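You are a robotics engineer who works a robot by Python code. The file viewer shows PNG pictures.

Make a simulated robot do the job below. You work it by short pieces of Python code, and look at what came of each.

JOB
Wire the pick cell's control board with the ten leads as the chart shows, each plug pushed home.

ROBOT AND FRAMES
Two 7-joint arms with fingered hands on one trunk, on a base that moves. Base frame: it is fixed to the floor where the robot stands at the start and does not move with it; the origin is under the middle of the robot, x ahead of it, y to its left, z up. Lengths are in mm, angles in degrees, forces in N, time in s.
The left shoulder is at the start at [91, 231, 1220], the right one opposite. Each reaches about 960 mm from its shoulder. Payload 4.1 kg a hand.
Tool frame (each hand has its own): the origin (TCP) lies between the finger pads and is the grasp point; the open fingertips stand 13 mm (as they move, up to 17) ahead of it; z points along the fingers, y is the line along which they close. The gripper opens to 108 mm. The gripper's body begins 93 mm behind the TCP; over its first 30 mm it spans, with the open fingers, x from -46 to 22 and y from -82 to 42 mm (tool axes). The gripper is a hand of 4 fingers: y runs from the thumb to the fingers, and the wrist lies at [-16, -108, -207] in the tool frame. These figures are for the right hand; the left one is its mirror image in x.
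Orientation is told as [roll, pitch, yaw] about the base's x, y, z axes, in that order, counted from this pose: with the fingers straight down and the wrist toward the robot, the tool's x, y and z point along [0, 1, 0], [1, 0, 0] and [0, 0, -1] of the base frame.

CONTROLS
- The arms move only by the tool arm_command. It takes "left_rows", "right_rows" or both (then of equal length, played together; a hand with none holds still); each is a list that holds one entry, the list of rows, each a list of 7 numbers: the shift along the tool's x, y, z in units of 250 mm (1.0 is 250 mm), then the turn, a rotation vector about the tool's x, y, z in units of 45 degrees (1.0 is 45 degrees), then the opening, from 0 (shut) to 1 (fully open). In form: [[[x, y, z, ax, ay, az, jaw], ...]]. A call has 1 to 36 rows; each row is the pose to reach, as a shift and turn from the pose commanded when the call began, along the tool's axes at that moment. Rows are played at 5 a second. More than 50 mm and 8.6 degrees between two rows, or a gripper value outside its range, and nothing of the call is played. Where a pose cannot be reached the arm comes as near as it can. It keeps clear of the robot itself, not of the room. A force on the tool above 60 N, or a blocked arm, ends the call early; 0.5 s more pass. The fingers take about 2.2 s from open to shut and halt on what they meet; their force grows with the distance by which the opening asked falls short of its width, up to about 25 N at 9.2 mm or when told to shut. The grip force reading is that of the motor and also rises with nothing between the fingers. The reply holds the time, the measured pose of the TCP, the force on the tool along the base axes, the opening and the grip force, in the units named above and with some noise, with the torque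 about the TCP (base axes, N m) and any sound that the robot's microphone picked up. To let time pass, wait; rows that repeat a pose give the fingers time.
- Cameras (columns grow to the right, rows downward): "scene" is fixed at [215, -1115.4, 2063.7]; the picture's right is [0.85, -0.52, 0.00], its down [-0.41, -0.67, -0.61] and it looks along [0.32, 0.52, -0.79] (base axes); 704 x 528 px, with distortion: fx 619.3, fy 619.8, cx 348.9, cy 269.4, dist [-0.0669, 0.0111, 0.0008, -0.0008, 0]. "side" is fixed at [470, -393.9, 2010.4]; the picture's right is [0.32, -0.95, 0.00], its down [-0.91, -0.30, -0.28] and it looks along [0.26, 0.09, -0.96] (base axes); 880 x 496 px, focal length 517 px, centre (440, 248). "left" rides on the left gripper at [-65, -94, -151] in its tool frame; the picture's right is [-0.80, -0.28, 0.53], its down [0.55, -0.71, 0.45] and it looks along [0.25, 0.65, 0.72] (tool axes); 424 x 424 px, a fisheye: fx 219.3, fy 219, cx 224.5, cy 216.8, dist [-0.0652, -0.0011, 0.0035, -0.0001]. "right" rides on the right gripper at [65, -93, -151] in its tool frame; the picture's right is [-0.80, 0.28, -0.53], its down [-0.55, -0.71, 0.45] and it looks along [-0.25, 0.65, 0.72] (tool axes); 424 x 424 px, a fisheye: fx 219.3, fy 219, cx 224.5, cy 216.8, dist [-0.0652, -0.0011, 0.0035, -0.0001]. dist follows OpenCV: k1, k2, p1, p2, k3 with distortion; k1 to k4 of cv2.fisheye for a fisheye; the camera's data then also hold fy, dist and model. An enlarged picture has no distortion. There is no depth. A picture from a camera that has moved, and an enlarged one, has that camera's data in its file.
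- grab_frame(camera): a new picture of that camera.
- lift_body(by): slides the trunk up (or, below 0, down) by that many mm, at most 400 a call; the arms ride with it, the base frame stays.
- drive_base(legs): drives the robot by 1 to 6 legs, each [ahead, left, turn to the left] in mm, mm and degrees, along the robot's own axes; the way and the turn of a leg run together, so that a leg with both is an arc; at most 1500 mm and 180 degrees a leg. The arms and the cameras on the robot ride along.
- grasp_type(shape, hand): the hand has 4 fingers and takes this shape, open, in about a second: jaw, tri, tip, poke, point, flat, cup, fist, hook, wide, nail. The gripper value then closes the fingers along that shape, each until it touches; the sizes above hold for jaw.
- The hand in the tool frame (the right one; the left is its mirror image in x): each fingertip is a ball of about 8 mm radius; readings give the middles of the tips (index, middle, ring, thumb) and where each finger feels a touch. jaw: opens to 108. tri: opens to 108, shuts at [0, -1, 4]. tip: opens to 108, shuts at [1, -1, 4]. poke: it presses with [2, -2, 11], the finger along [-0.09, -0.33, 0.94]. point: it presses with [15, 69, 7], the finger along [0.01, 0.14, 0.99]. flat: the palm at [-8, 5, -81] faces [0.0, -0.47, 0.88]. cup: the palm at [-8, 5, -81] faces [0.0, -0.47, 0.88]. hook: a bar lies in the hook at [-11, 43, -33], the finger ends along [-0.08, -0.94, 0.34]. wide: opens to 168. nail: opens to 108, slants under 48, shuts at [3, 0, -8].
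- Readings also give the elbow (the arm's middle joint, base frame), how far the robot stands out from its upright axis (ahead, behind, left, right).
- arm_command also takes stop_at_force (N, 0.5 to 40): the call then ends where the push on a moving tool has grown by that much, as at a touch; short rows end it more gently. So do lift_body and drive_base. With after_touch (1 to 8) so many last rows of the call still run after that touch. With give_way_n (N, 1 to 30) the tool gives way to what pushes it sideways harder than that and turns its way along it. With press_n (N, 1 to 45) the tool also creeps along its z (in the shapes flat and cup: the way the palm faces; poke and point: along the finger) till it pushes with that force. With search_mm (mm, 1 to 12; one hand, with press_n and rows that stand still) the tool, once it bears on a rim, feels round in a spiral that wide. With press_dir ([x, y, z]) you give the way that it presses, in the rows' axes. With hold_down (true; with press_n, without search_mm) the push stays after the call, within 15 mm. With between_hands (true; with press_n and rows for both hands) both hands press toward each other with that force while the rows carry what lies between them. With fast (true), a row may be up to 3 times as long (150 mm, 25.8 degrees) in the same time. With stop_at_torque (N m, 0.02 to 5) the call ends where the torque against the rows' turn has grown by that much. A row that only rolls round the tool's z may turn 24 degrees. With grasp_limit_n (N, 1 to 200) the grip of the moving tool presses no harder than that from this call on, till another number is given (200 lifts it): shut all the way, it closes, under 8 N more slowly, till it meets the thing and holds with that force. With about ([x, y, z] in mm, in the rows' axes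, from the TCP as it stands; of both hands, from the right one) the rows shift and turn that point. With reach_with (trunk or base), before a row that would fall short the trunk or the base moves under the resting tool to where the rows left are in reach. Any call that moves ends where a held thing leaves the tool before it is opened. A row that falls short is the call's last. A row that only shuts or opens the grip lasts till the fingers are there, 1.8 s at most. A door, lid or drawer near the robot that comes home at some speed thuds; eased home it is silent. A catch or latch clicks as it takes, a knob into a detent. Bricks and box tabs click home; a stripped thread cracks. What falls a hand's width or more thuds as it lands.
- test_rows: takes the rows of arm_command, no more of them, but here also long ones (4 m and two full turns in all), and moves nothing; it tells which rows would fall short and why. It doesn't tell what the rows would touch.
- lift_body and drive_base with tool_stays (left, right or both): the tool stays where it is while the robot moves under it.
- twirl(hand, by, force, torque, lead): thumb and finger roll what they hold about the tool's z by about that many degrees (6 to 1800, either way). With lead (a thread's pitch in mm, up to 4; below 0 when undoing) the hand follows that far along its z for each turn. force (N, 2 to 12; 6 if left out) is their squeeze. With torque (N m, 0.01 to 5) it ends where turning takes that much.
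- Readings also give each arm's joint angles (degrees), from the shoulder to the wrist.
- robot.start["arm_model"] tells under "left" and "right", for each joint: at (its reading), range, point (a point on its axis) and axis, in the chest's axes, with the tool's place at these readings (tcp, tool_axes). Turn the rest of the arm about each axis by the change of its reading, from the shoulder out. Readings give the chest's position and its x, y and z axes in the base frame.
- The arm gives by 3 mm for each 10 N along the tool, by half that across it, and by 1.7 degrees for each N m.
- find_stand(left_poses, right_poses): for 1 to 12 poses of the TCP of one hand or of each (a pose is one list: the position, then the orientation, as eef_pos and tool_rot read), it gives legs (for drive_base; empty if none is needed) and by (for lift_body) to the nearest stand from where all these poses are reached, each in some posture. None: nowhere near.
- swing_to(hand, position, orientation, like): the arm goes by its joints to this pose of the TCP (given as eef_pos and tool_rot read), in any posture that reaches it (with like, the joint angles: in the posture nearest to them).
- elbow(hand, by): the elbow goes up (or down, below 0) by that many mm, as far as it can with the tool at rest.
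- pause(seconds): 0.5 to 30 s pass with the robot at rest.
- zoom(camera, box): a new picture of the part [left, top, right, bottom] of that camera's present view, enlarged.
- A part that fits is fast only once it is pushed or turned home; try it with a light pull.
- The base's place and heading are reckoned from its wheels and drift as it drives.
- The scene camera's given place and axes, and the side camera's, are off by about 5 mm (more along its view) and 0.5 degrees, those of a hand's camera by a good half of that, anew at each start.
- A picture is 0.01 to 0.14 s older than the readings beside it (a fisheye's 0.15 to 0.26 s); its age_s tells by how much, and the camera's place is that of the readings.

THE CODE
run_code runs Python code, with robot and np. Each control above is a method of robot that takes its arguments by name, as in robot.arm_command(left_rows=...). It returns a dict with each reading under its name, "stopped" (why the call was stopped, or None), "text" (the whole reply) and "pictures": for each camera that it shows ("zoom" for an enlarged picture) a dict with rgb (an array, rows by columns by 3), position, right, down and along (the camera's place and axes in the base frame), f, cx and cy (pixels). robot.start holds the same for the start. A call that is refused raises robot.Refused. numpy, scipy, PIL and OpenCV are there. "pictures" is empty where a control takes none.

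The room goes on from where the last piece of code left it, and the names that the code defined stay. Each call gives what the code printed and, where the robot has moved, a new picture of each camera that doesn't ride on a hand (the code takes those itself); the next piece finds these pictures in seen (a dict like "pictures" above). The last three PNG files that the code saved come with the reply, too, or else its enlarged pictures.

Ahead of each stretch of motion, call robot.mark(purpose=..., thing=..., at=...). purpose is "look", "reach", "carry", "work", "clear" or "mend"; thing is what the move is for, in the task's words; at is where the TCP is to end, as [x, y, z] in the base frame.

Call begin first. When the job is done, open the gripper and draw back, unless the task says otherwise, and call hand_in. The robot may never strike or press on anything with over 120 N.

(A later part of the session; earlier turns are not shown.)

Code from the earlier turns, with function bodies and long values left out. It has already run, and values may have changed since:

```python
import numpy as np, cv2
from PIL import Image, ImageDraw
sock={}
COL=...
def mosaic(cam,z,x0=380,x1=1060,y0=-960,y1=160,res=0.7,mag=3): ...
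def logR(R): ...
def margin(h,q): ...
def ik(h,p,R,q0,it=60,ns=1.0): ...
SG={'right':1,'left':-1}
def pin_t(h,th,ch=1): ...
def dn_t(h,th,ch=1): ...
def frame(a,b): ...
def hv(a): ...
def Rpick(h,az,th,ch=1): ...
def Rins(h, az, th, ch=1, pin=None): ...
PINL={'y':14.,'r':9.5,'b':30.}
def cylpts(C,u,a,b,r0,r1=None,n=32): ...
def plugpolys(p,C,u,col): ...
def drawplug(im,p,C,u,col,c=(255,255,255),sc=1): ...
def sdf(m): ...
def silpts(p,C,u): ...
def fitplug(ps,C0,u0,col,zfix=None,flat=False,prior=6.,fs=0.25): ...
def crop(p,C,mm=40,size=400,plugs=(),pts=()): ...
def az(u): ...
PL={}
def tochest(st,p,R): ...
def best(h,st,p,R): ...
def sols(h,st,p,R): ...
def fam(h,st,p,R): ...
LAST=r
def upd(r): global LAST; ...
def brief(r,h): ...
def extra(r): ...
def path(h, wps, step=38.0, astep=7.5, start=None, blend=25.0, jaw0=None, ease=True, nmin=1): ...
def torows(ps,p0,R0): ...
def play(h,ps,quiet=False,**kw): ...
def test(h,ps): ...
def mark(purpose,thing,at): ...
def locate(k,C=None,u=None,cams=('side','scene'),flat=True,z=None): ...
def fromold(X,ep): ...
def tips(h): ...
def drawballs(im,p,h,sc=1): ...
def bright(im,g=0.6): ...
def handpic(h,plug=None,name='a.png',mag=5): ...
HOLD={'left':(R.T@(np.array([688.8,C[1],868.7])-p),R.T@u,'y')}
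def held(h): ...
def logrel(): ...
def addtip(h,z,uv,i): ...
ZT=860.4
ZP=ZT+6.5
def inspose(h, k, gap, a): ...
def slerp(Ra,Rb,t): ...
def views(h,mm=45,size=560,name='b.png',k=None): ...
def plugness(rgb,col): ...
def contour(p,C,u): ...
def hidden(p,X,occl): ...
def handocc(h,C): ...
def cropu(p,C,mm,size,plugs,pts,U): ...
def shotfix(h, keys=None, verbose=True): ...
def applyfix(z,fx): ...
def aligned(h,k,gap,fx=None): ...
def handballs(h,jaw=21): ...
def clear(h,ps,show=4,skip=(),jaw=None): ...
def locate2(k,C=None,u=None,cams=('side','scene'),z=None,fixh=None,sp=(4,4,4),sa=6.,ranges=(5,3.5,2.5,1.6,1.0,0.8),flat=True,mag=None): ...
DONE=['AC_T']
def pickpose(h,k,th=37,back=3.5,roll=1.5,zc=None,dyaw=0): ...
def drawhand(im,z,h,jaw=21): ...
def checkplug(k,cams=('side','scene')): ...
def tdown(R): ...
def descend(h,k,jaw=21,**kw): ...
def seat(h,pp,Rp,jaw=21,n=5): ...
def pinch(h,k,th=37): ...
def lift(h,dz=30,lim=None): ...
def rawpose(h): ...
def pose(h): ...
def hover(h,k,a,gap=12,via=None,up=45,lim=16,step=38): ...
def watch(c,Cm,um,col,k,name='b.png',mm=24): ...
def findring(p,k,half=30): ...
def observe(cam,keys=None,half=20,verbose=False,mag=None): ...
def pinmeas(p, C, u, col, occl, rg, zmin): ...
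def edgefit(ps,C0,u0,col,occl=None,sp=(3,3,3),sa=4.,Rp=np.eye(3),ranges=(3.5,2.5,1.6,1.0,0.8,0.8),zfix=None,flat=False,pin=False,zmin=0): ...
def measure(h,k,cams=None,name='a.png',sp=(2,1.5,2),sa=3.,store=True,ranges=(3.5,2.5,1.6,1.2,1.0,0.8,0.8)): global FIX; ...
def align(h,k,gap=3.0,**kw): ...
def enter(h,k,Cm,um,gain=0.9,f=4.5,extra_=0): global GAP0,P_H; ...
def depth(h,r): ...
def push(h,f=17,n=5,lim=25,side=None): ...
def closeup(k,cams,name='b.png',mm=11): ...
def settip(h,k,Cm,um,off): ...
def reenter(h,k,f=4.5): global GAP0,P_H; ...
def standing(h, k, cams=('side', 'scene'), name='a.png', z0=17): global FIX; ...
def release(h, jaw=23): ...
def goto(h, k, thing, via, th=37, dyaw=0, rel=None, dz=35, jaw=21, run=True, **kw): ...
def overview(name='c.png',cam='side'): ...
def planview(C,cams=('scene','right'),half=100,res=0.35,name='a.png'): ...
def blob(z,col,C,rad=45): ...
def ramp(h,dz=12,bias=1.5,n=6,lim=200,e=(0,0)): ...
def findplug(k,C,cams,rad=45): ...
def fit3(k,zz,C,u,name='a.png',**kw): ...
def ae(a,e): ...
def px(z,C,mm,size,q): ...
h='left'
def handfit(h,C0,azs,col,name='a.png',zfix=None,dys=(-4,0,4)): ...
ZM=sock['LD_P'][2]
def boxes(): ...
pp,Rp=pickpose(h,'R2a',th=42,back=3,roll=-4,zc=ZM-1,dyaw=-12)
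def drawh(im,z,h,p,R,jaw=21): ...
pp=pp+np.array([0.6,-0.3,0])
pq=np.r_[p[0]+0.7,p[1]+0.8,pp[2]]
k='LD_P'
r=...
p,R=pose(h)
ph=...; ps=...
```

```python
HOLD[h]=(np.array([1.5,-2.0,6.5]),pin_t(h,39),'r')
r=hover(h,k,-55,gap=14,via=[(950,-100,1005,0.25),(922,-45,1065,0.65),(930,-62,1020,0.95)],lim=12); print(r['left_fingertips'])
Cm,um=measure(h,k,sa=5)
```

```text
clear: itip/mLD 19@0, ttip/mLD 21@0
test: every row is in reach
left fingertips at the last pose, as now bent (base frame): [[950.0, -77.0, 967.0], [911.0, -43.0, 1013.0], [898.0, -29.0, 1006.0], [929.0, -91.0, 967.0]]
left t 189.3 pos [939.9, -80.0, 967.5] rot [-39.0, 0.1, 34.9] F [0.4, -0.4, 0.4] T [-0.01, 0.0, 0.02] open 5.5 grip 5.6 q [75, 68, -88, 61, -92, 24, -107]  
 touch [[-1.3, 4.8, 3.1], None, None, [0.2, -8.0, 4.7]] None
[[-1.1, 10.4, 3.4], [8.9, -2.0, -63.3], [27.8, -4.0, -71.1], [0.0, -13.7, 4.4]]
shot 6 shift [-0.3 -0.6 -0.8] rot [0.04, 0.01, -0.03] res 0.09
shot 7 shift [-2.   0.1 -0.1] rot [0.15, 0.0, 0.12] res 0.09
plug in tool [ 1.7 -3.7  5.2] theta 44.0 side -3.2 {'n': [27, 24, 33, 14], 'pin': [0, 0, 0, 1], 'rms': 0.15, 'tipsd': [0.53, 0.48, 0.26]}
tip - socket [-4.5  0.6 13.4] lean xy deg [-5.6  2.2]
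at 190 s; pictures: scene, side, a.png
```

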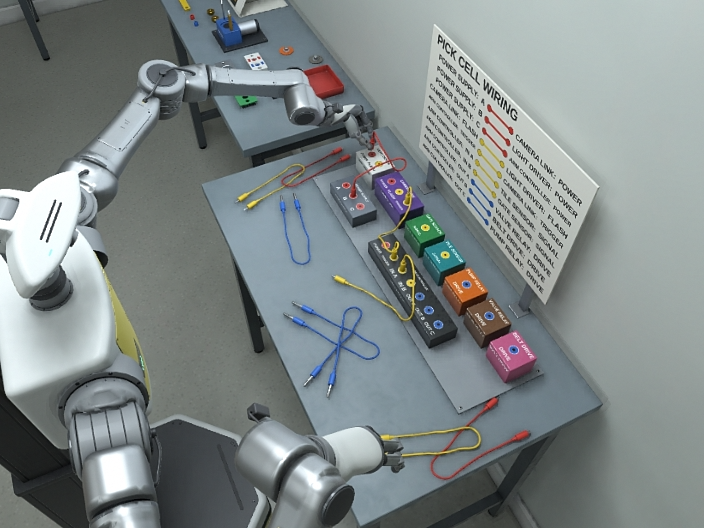

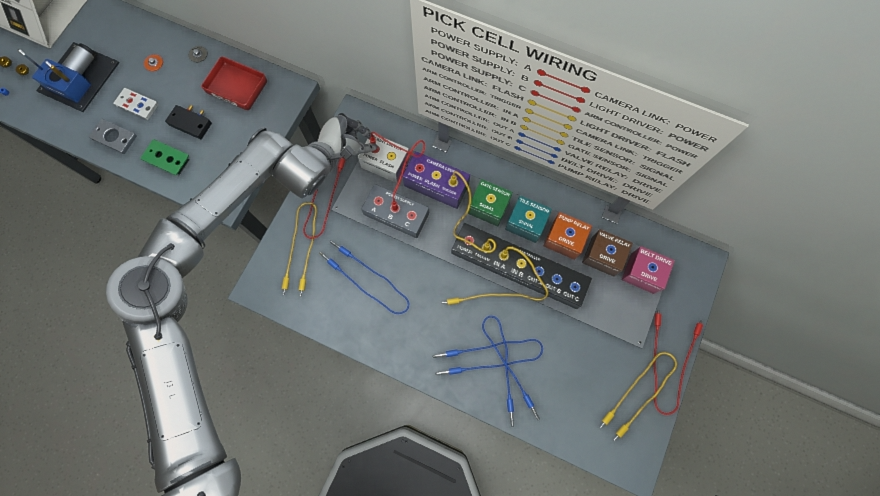

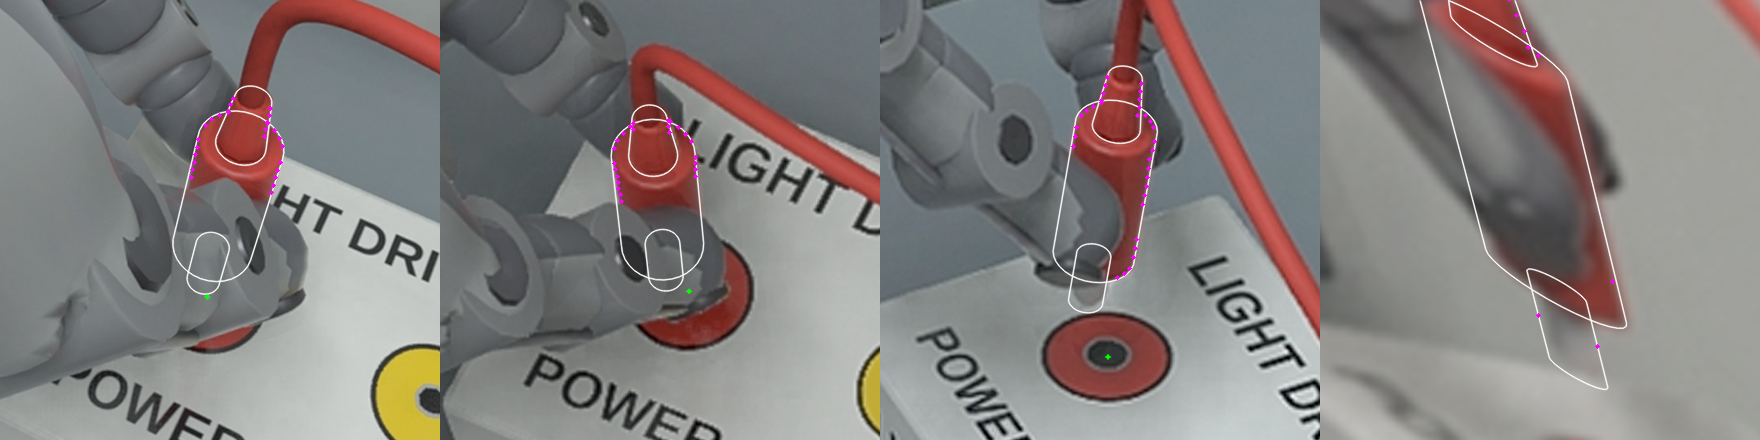

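```python
Cm,um=align(h,k); closeup(k,('scene','right','side')); print(LAST['left_fingertips'],LAST['left_touch'])
```

```text
left t 191.0 pos [942.3, -81.6, 958.5] rot [-44.2, -3.4, 35.0] F [0.2, -0.3, -0.6] T [0.02, -0.03, 0.02] open 5.5 grip 5.6 q [73, 68, -89, 63, -101, 15, -96]  
shot 5 shift [-1.6 -0.6  0.5] rot [0.05, 0.08, -0.0] res 0.04
shot 7 shift [-2.   0.2 -0.3] rot [0.15, -0.02, 0.12] res 0.1
plug in tool [ 1.6 -3.2  5.5] theta 43.6 side -3.0 {'n': [28, 24, 35, 6], 'pin': [0, 0, 0, 1], 'rms': 0.18, 'tipsd': [0.45, 0.43, 0.28]}
tip - socket [ 1.4 -0.9  3. ] lean xy deg [ 0.5 -0.4]
[[-1.1, 10.4, 3.4], [8.9, -2.0, -63.3], [27.8, -4.0, -71.1], [0.0, -13.7, 4.4]] [[-1.2, 5.1, 4.2], None, None, [0.5, -7.6, 4.9]]
at 191 s; pictures: scene, side, a.png, b.png
```

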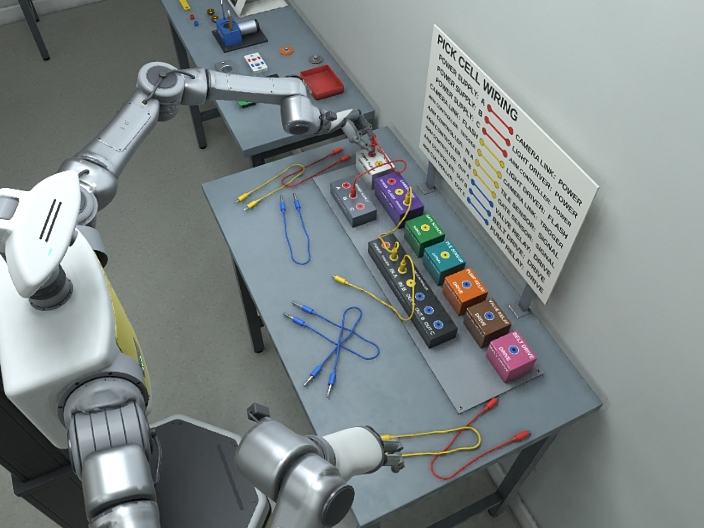

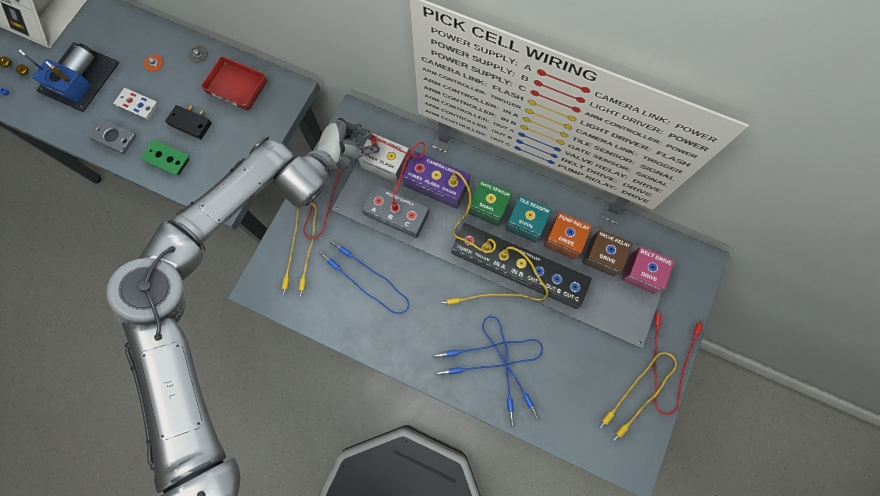

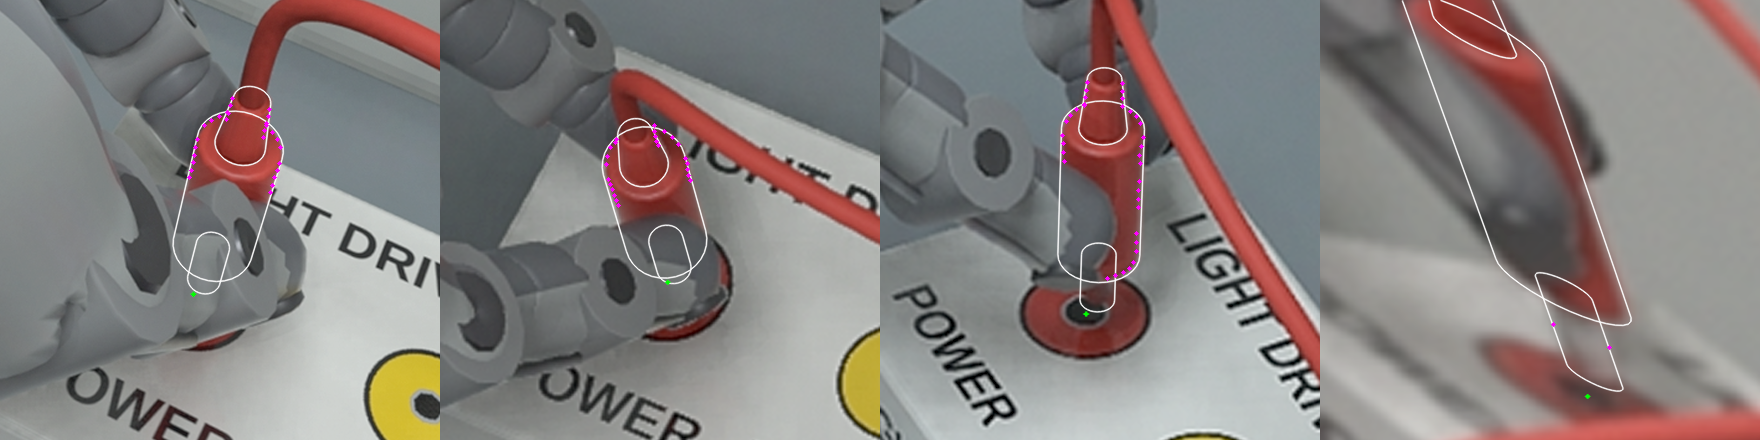

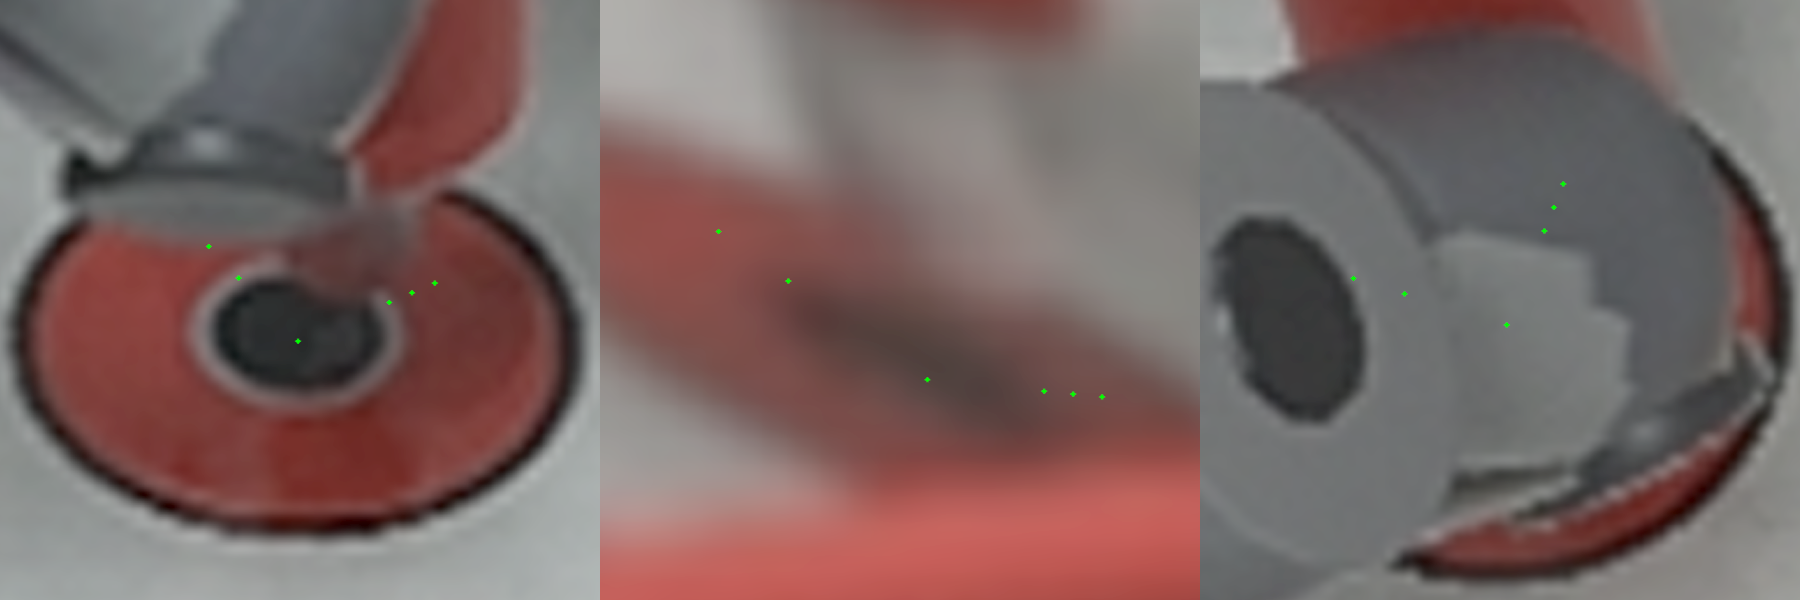

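```python
mark('work','red lead, second plug into LIGHT DRIVER POWER',pose(h)[0]-[0,0,12.5])
r=enter(h,k,Cm,um,gain=0.9); C,d=standing(h,k,z0=17)
```

```text
left t 193.8 pos [939.5, -79.4, 951.5] rot [-44.2, -3.5, 35.1] F [0.8, -0.1, -0.2] T [0.02, -0.04, -0.02] open 7.5 grip 10.2 q [73, 68, -89, 63, -102, 15, -95] STOP stopped in row 9 (left hand): the force on the tool changed by as much as was asked; the commanded pose now lies on the row's line, as far along as the tool got
 depth by arm 3.3 shift [-2.8  2.2] touch [[-1.6, 4.6, 3.8], None, None, [-0.6, -8.6, 4.4]] heard None mean None
gap under shoulder 7.1 off [-1.8  0.5] | plug from pinch: forward -1.5 side -2.5 up -2.3 [26, 20, 34]
at 194 s; pictures: scene, side, a.png
```

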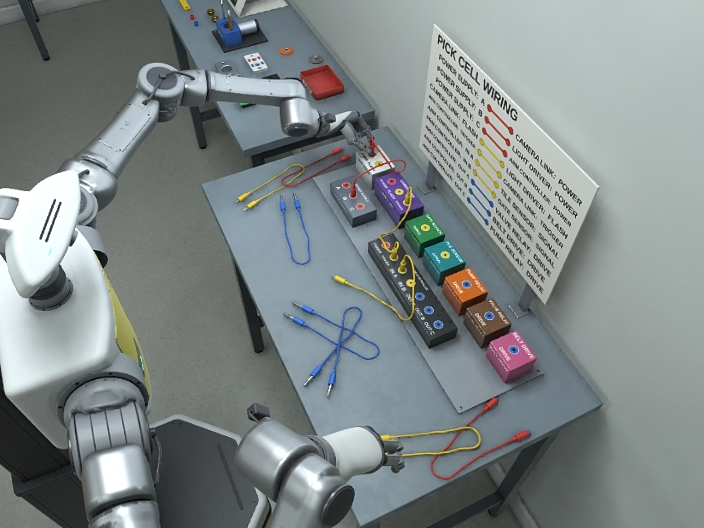

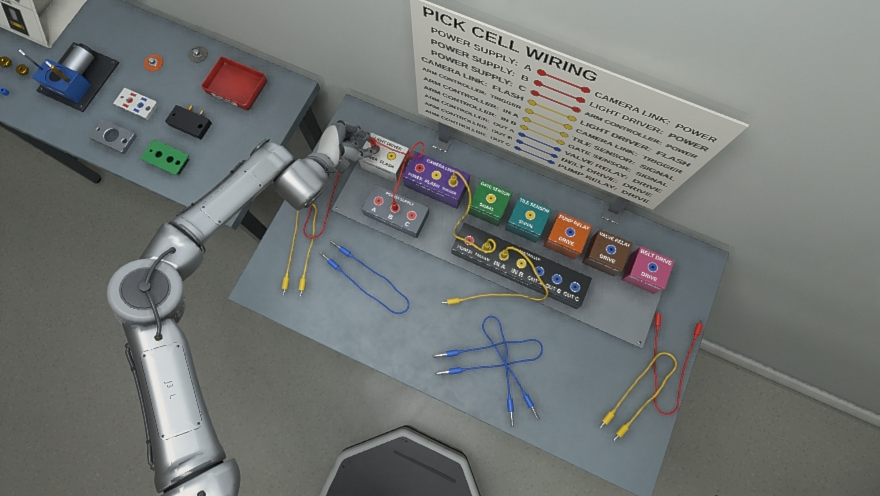

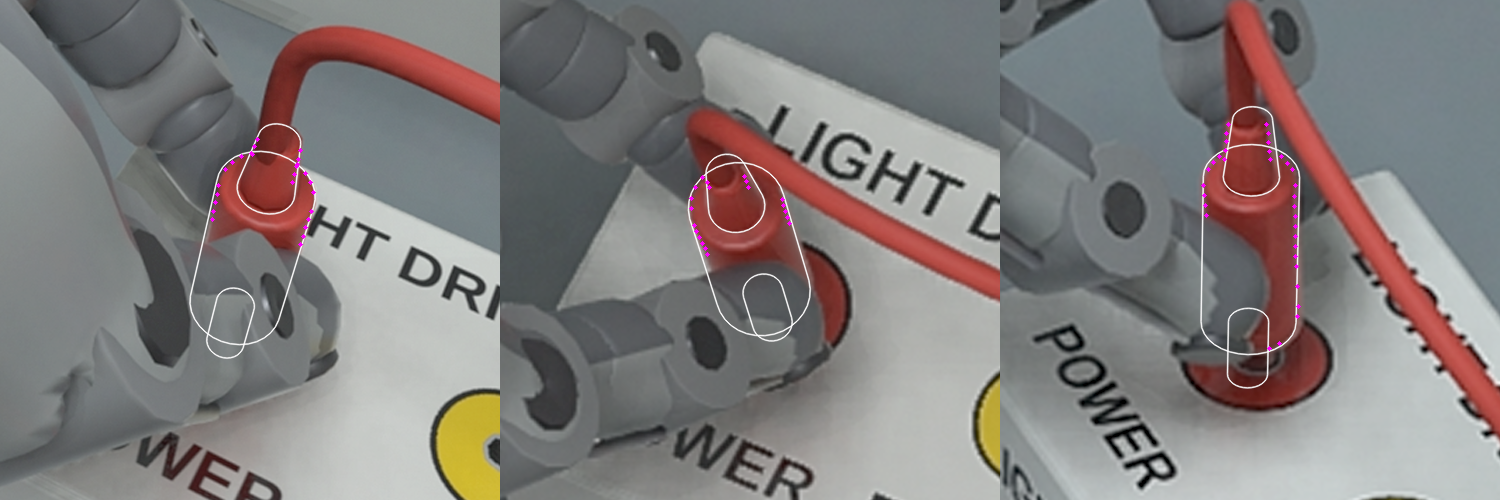

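```python
closeup(k,('scene','right'),mm=14)
r=ramp(h,10,0.3,e=(1.6,-0.6)); C,d=standing(h,k,z0=14); print(r['left_fingertips'])
```

```text
left t 195.7 pos [941.7, -79.7, 947.0] rot [-44.5, -3.4, 35.1] F [-1.5, -0.1, 11.0] T [-0.01, 0.02, -0.03] open 7.2 grip 25.1 q [72, 67, -89, 62, -101, 14, -96]  
 depth by arm 8.0 shift [-1.6  1.1] touch [[-2.2, 4.5, 4.5], None, None, [-0.9, -8.4, 4.5]] heard None mean None
gap under shoulder 4.1 off [-0.1 -0.9] | plug from pinch: forward -0.0 side -2.0 up -1.5 [26, 22, 30]
[[-1.2, 9.2, 3.9], [8.4, -2.1, -64.6], [27.8, -4.0, -71.1], [0.1, -12.9, 2.7]]
at 196 s; pictures: scene, side, b.png, a.png
```

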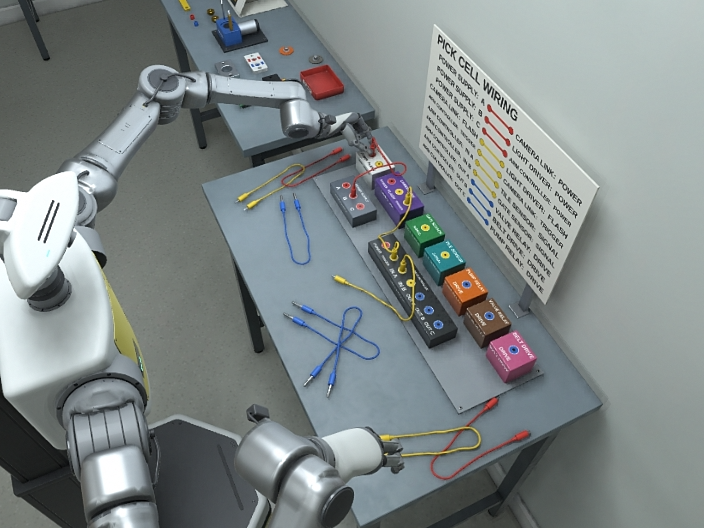

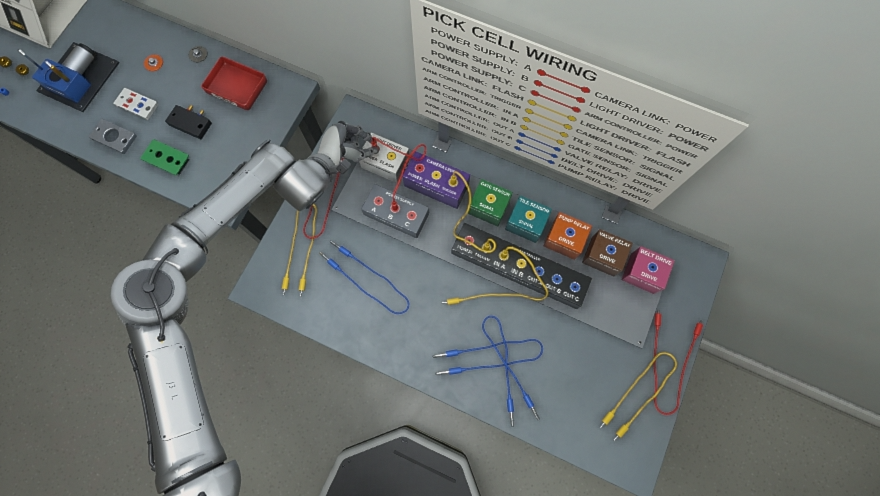

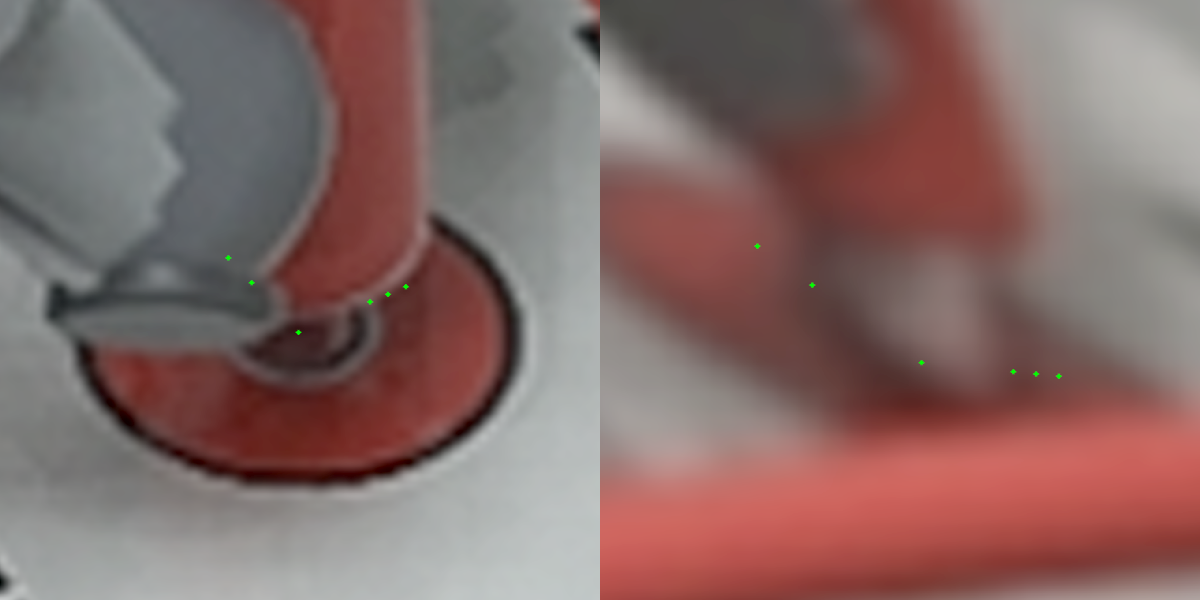

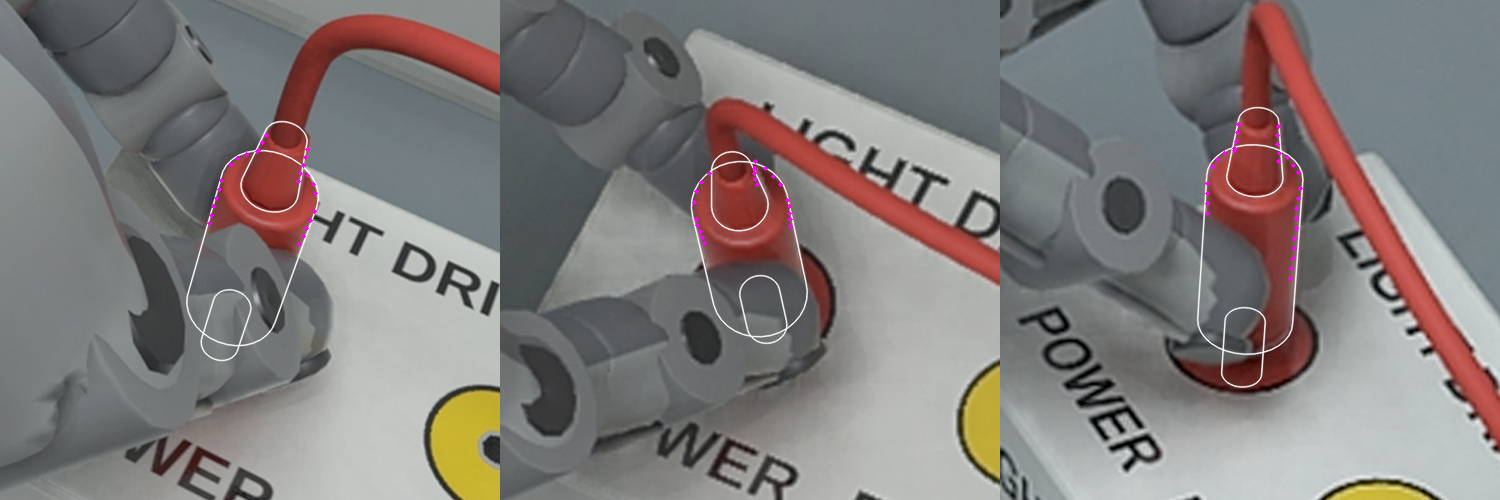

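```python
r=ramp(h,7,0.0,5); C,d=standing(h,k,z0=13.5); print(r['left_fingertips'])
```

```text
left t 197.4 pos [939.8, -80.5, 942.9] rot [-44.6, -3.5, 35.2] F [-1.2, 0.8, 13.3] T [-0.08, 0.04, 0.01] open 7.2 grip 25.0 q [72, 67, -89, 62, -102, 14, -95]  
 depth by arm 12.5 shift [-2.4  1.7] touch [[-3.1, 5.0, 3.9], None, None, [-1.1, -7.9, 3.9]] heard snap mean None
gap under shoulder -0.1 off [-0.4 -0.1] | plug from pinch: forward -0.3 side -1.8 up -0.9 [27, 25, 29]
[[-1.2, 9.2, 3.9], [8.4, -2.1, -64.6], [27.8, -4.0, -71.1], [0.1, -12.9, 2.7]]
at 197 s; pictures: scene, side, a.png
```

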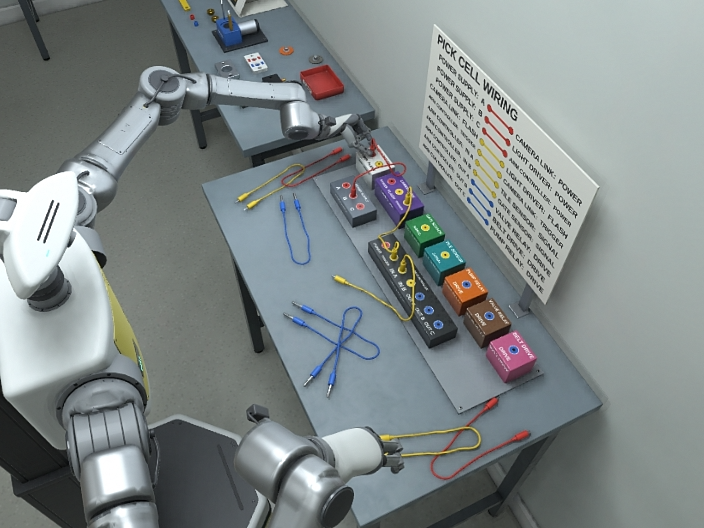

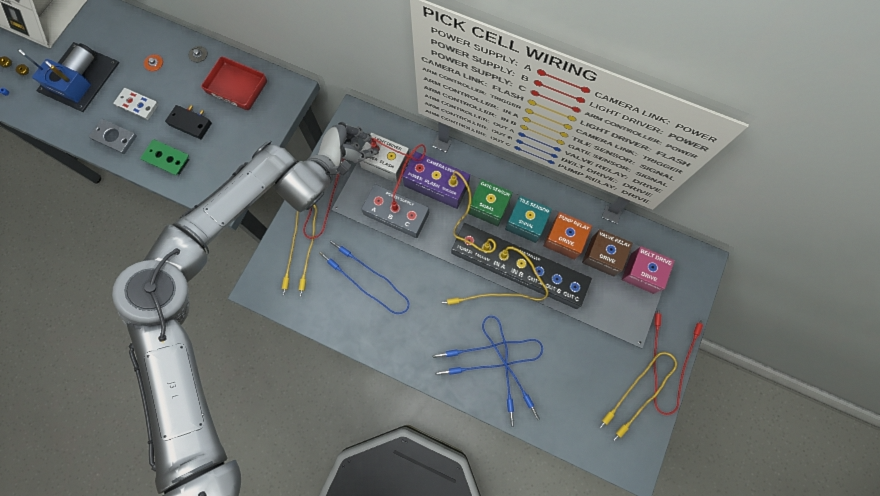

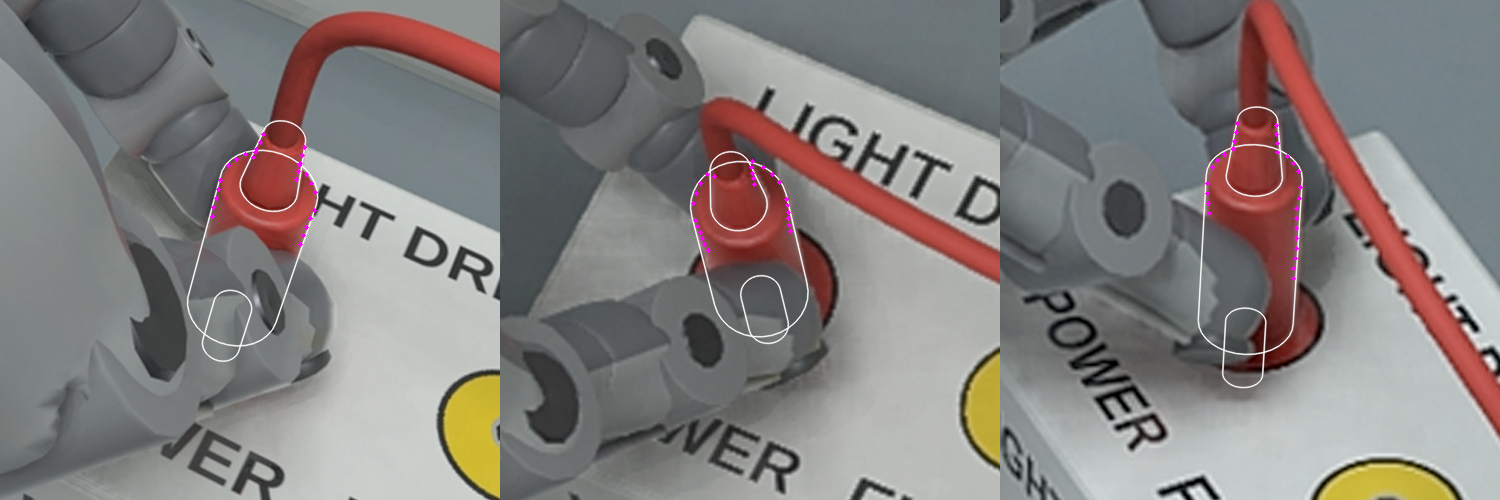

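```python
DONE.append('LD_P')
D0=list(DONE); H0=dict(HOLD)
for k in ['TILE','IN_B','OUT_A','OUT_B','OUT_C','PS_A','PS_C','AC_P','LD_F','CL_P','CL_F','VALVE','PUMP','GATE']:
    DONE[:]=[a for a in sock if a!=k]
    out=[]
    for hh in('left','right'):
        HOLD[hh]=(np.array([-SG[hh]*1.0,-2,8.]),pin_t(hh,38),COL[k]); row=[]
        for a in (-60,-40,-20,-6,10,30,50):
            ph,Rh=inspose(hh,k,-PINL[COL[k]],a); row.append(round(clear(hh,(ph,Rh,21),show=0,skip=[b for b in boxes() if b[0]=='m' or b in('AC','PS')])))
        out.append(row)
    print(k,'left',out[0],'right',out[1])
DONE[:]=D0; HOLD.clear(); HOLD.update(H0)
mosaic('side',ZP).save('c.png')
planview([745,10,ZP],('side','scene'),half=75,res=0.2,name='a.png')
```

```text
TILE left [13, 25, 25, 25, 25, 25, 25] right [25, 25, 25, 25, 25, 25, 12]
IN_B left [-3, -8, -8, -1, -3, -7, -3] right [-5, -7, -2, -1, -8, -7, -3]
OUT_A left [-3, -8, -8, -1, -3, -7, -3] right [-5, -7, -2, -1, -8, -7, -3]
OUT_B left [-3, -8, -8, -1, -3, -7, -3] right [-5, -7, -2, -1, -8, -7, -3]
OUT_C left [-3, -8, -8, -1, 7, 14, 20] right [-5, -7, -2, 5, 12, 17, 22]
PS_A left [21, 16, 12, 4, -3, -7, -3] right [19, 13, 5, -1, -8, -7, -3]
PS_C left [-3, -8, -8, -1, 6, 14, 20] right [-5, -7, -2, 5, 13, 17, 22]
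AC_P left [21, 16, 12, 4, -3, -7, -3] right [19, 13, 5, -1, -8, -7, -3]
LD_F left [-3, -8, -8, -1, 7, 10, 12] right [-5, -7, -2, 5, 13, 10, -4]
CL_P left [-4, 10, 12, 4, -3, -7, -3] right [11, 10, 5, -1, -8, -7, -3]
CL_F left [-3, -8, -8, -1, -3, -7, -3] right [-5, -7, -2, -1, -8, -7, -3]
VALVE left [13, 25, 25, 25, 25, 25, 25] right [25, 25, 25, 25, 25, 25, 12]
PUMP left [13, 25, 25, 25, 25, 25, 25] right [25, 25, 25, 25, 25, 25, 12]
GATE left [12, 25, 25, 25, 25, 25, 25] right [25, 25, 25, 25, 25, 25, 12]
at 197 s; pictures: c.png, a.png
```

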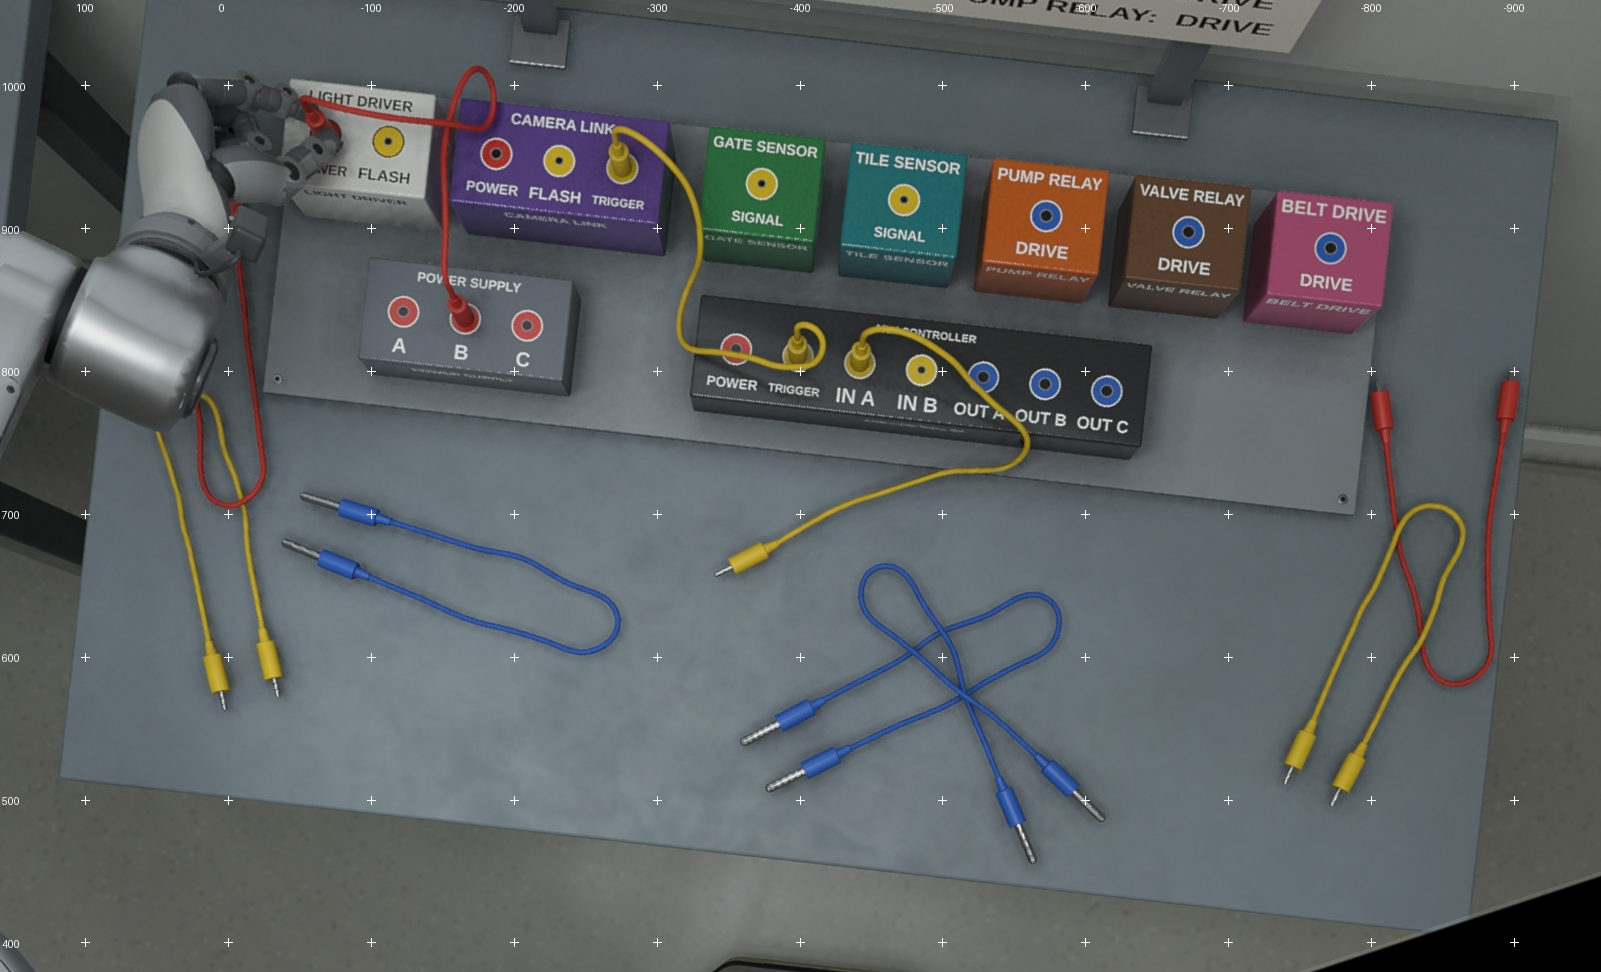

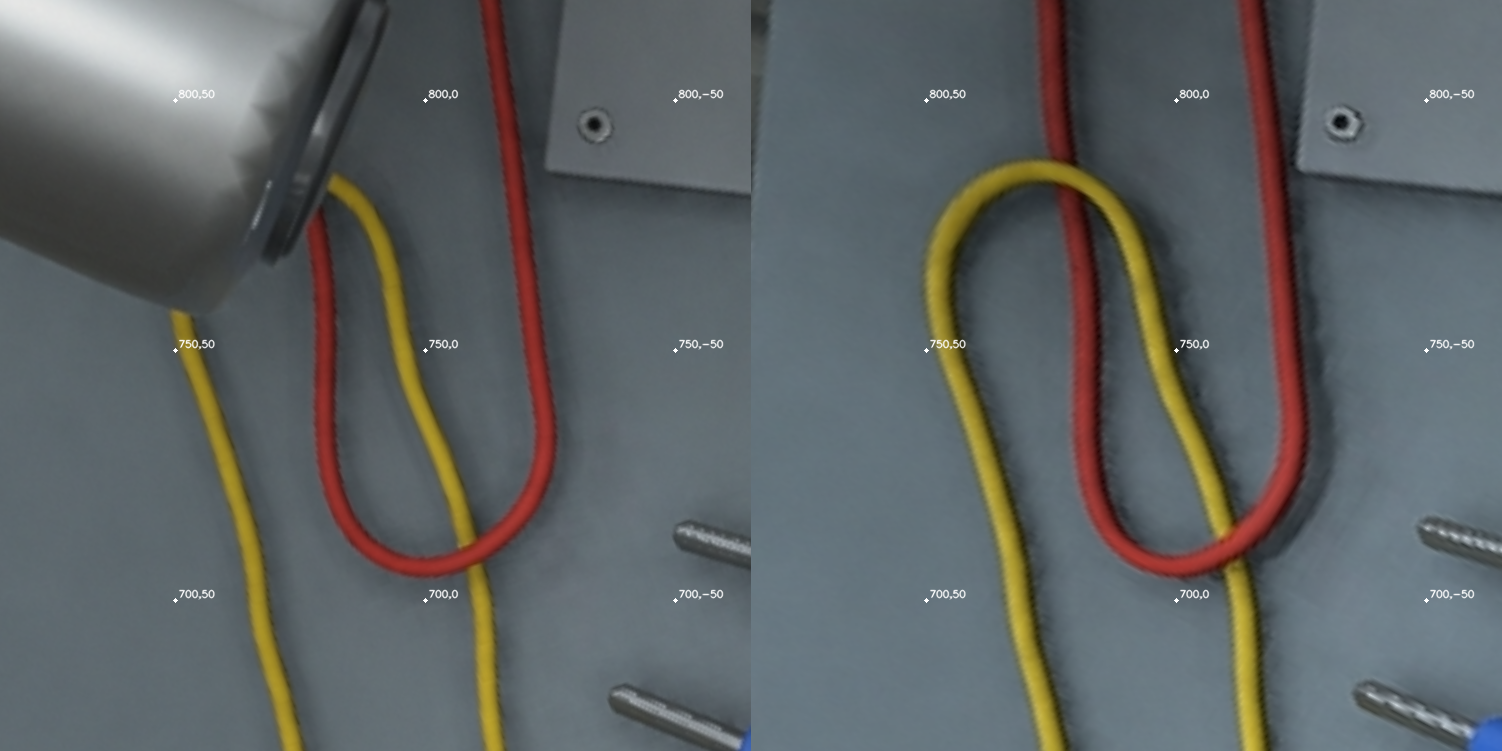

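```python
Image.fromarray(locate2('Y3b',C=[670,-363,ZP],u=118,z=ZP)).save('b.png')
r=goto(h,'Y3b','yellow IN A lead, second plug',via=[(900,-70,1040,0.1),(760,-230,1050,0.6)],th=36,roll=2,back=4,rel='red plug in LIGHT DRIVER POWER')
handpic(h,(PL['Y3b'][0],PL['Y3b'][1],'y'),'a.png',mag=4)
```

```text
Y3b [ 669.6 -363.3  867. ] az 117.1 el -0.0 {'n': [55, 57], 'pin': [], 'rms': 0.31, 'tipsd': [0.23, 0.17, 0.14]}
pick clear: index/table 7@0, thumb/table 12@0, palm/AC 17@0, index/AC 19@0
way clear: 
test: every row is in reach
left fingertips at the last pose, as now bent (base frame): [[680.0, -364.0, 859.0], [692.0, -414.0, 906.0], [687.0, -410.0, 926.0], [661.0, -374.0, 860.0]]
left t 203.2 pos [673.7, -368.0, 902.9] rot [54.2, -2.4, 26.8] F [-0.3, 0.5, 0.3] T [0.03, 0.03, -0.03] open 22.7 grip 0.1 q [100, 8, -119, 57, -96, 106, -103]
at 203 s; pictures: scene, side, b.png, a.png
```

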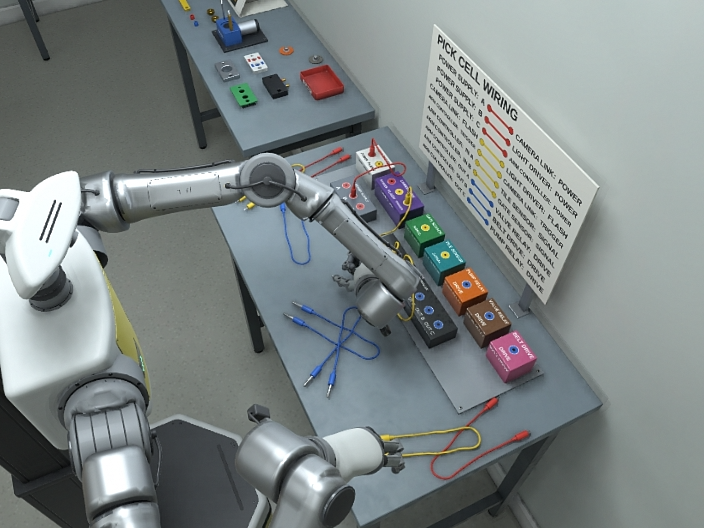

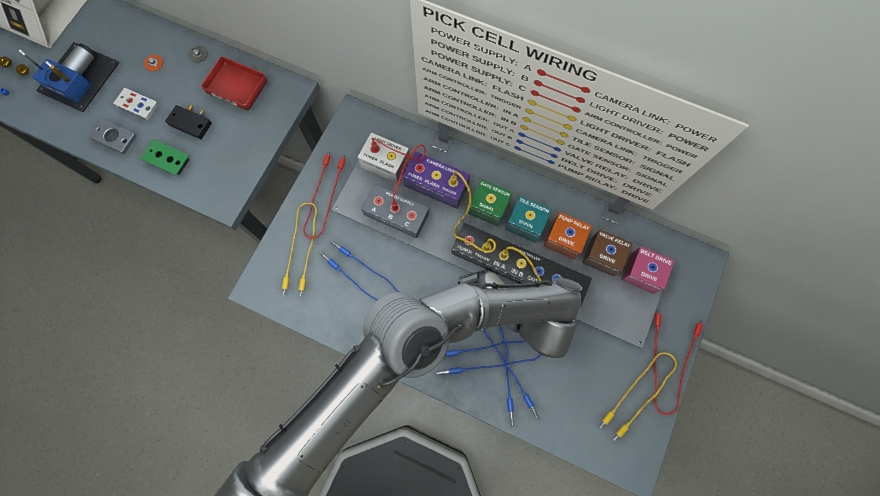

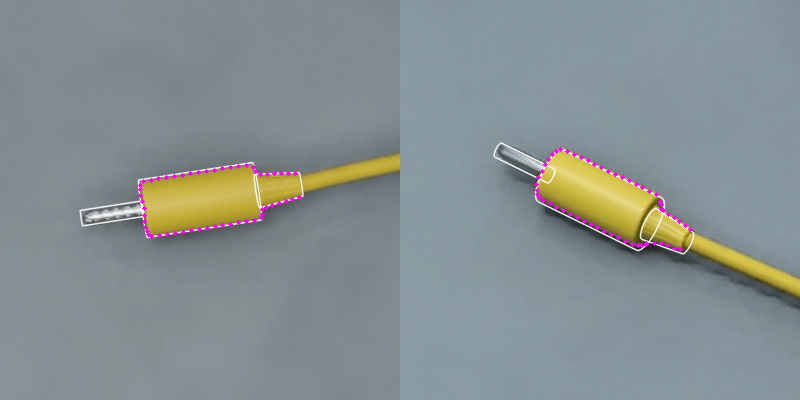

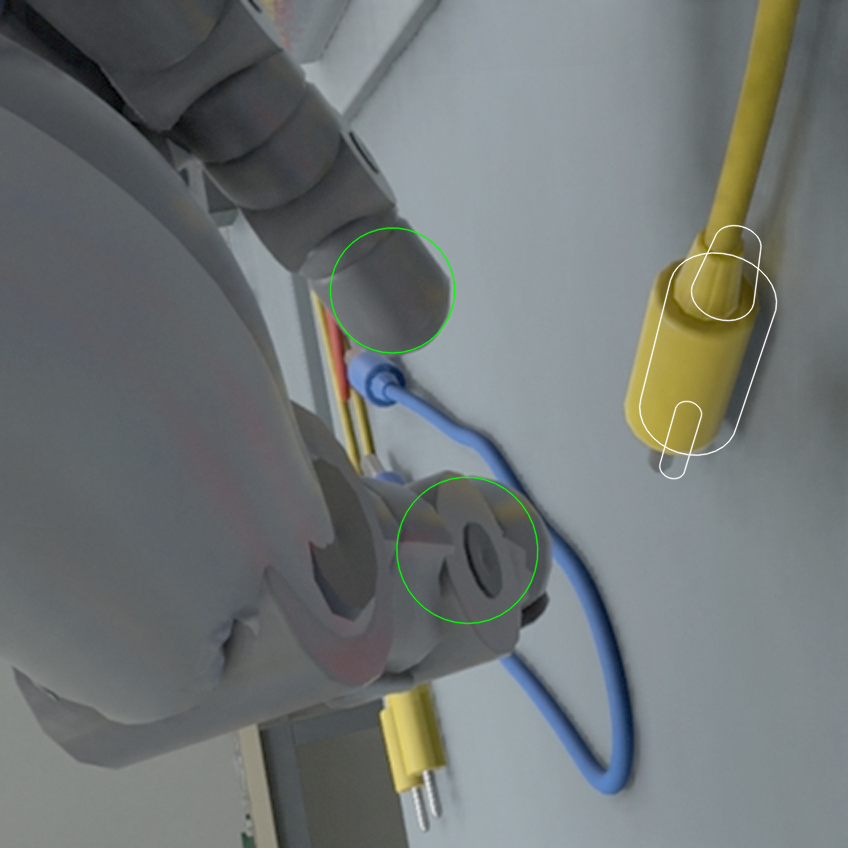

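```python
def grab(h,k,thing,dest,th=36,roll=2,back=4,dyaw=0,jaw=21,**kw):
    pp,Rp=descend(h,k,jaw=jaw,th=th,roll=roll,back=back,dyaw=dyaw,**kw); r=seat(h,pp,Rp,jaw=jaw); z=tips(h)[[0,3],2]-kw.get('zc',ZT)
    if z.mean()>9.6: print('tips too high'); handpic(h,(PL[k][0],PL[k][1],k[0].lower())); return False
    PL[k]=(PL[k][0],hv(az(PL[k][1])+dyaw)); pinch(h,k); print(' tips z',tips(h)[[0,3],2]-ZT)
    mark('carry',thing,sock[dest]+[0,0,45]); lift(h,14,lim=12); handpic(h,held(h)); return True
grab(h,'Y3b','yellow IN A lead, second plug to TILE SENSOR','TILE')
```

```text
left t 204.9 pos [673.6, -369.1, 871.8] rot [54.1, -2.0, 27.5] F [-0.3, 0.0, 0.3] T [0.01, 0.02, 0.01] open 22.7 grip 0.1 q [97, 6, -120, 53, -96, 105, -103]  
 miss [-0.2  0.9 -1.1] touch None
left t 206.1 pos [674.4, -371.7, 871.0] rot [54.2, -2.0, 27.4] F [1.2, -0.6, 3.5] T [0.01, 0.07, -0.03] open 22.7 grip 0.0 q [96, 6, -120, 53, -96, 105, -103]  
 tips z [8.6 7.9] touch [None, None, None, [-3.0, -21.9, 12.8]] mean [0.14, -0.15, 1.91]
left t 208.0 pos [673.3, -370.6, 871.4] rot [54.1, -1.8, 27.5] F [-0.8, -0.1, 3.5] T [0.01, 0.09, 0.0] open 2.4 grip 5.6 q [96, 6, -120, 52, -96, 105, -103]  
 touch [[-2.2, 5.3, 6.3], None, None, [-2.4, -10.1, 6.9]] tips [[-1.1, 10.1, 5.5], [0.1, -13.1, 4.2]]
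 hold [ 1.5 -2.4  9.9] [0.587, 0.006, 0.81]
 tips z [7.4 8.4]
left t 209.9 pos [674.1, -370.1, 885.6] rot [54.1, -1.9, 27.4] F [0.5, 0.5, -0.2] T [-0.02, 0.03, 0.02] open 4.3 grip 5.8 q [98, 6, -119, 54, -96, 105, -103]  
 touch [[-2.4, 6.5, 5.7], None, None, [-2.6, -7.3, 5.7]] tips [[-1.1, 10.9, 5.1], [0.1, -13.1, 4.2]]
at 210 s; pictures: scene, side, a.png
```

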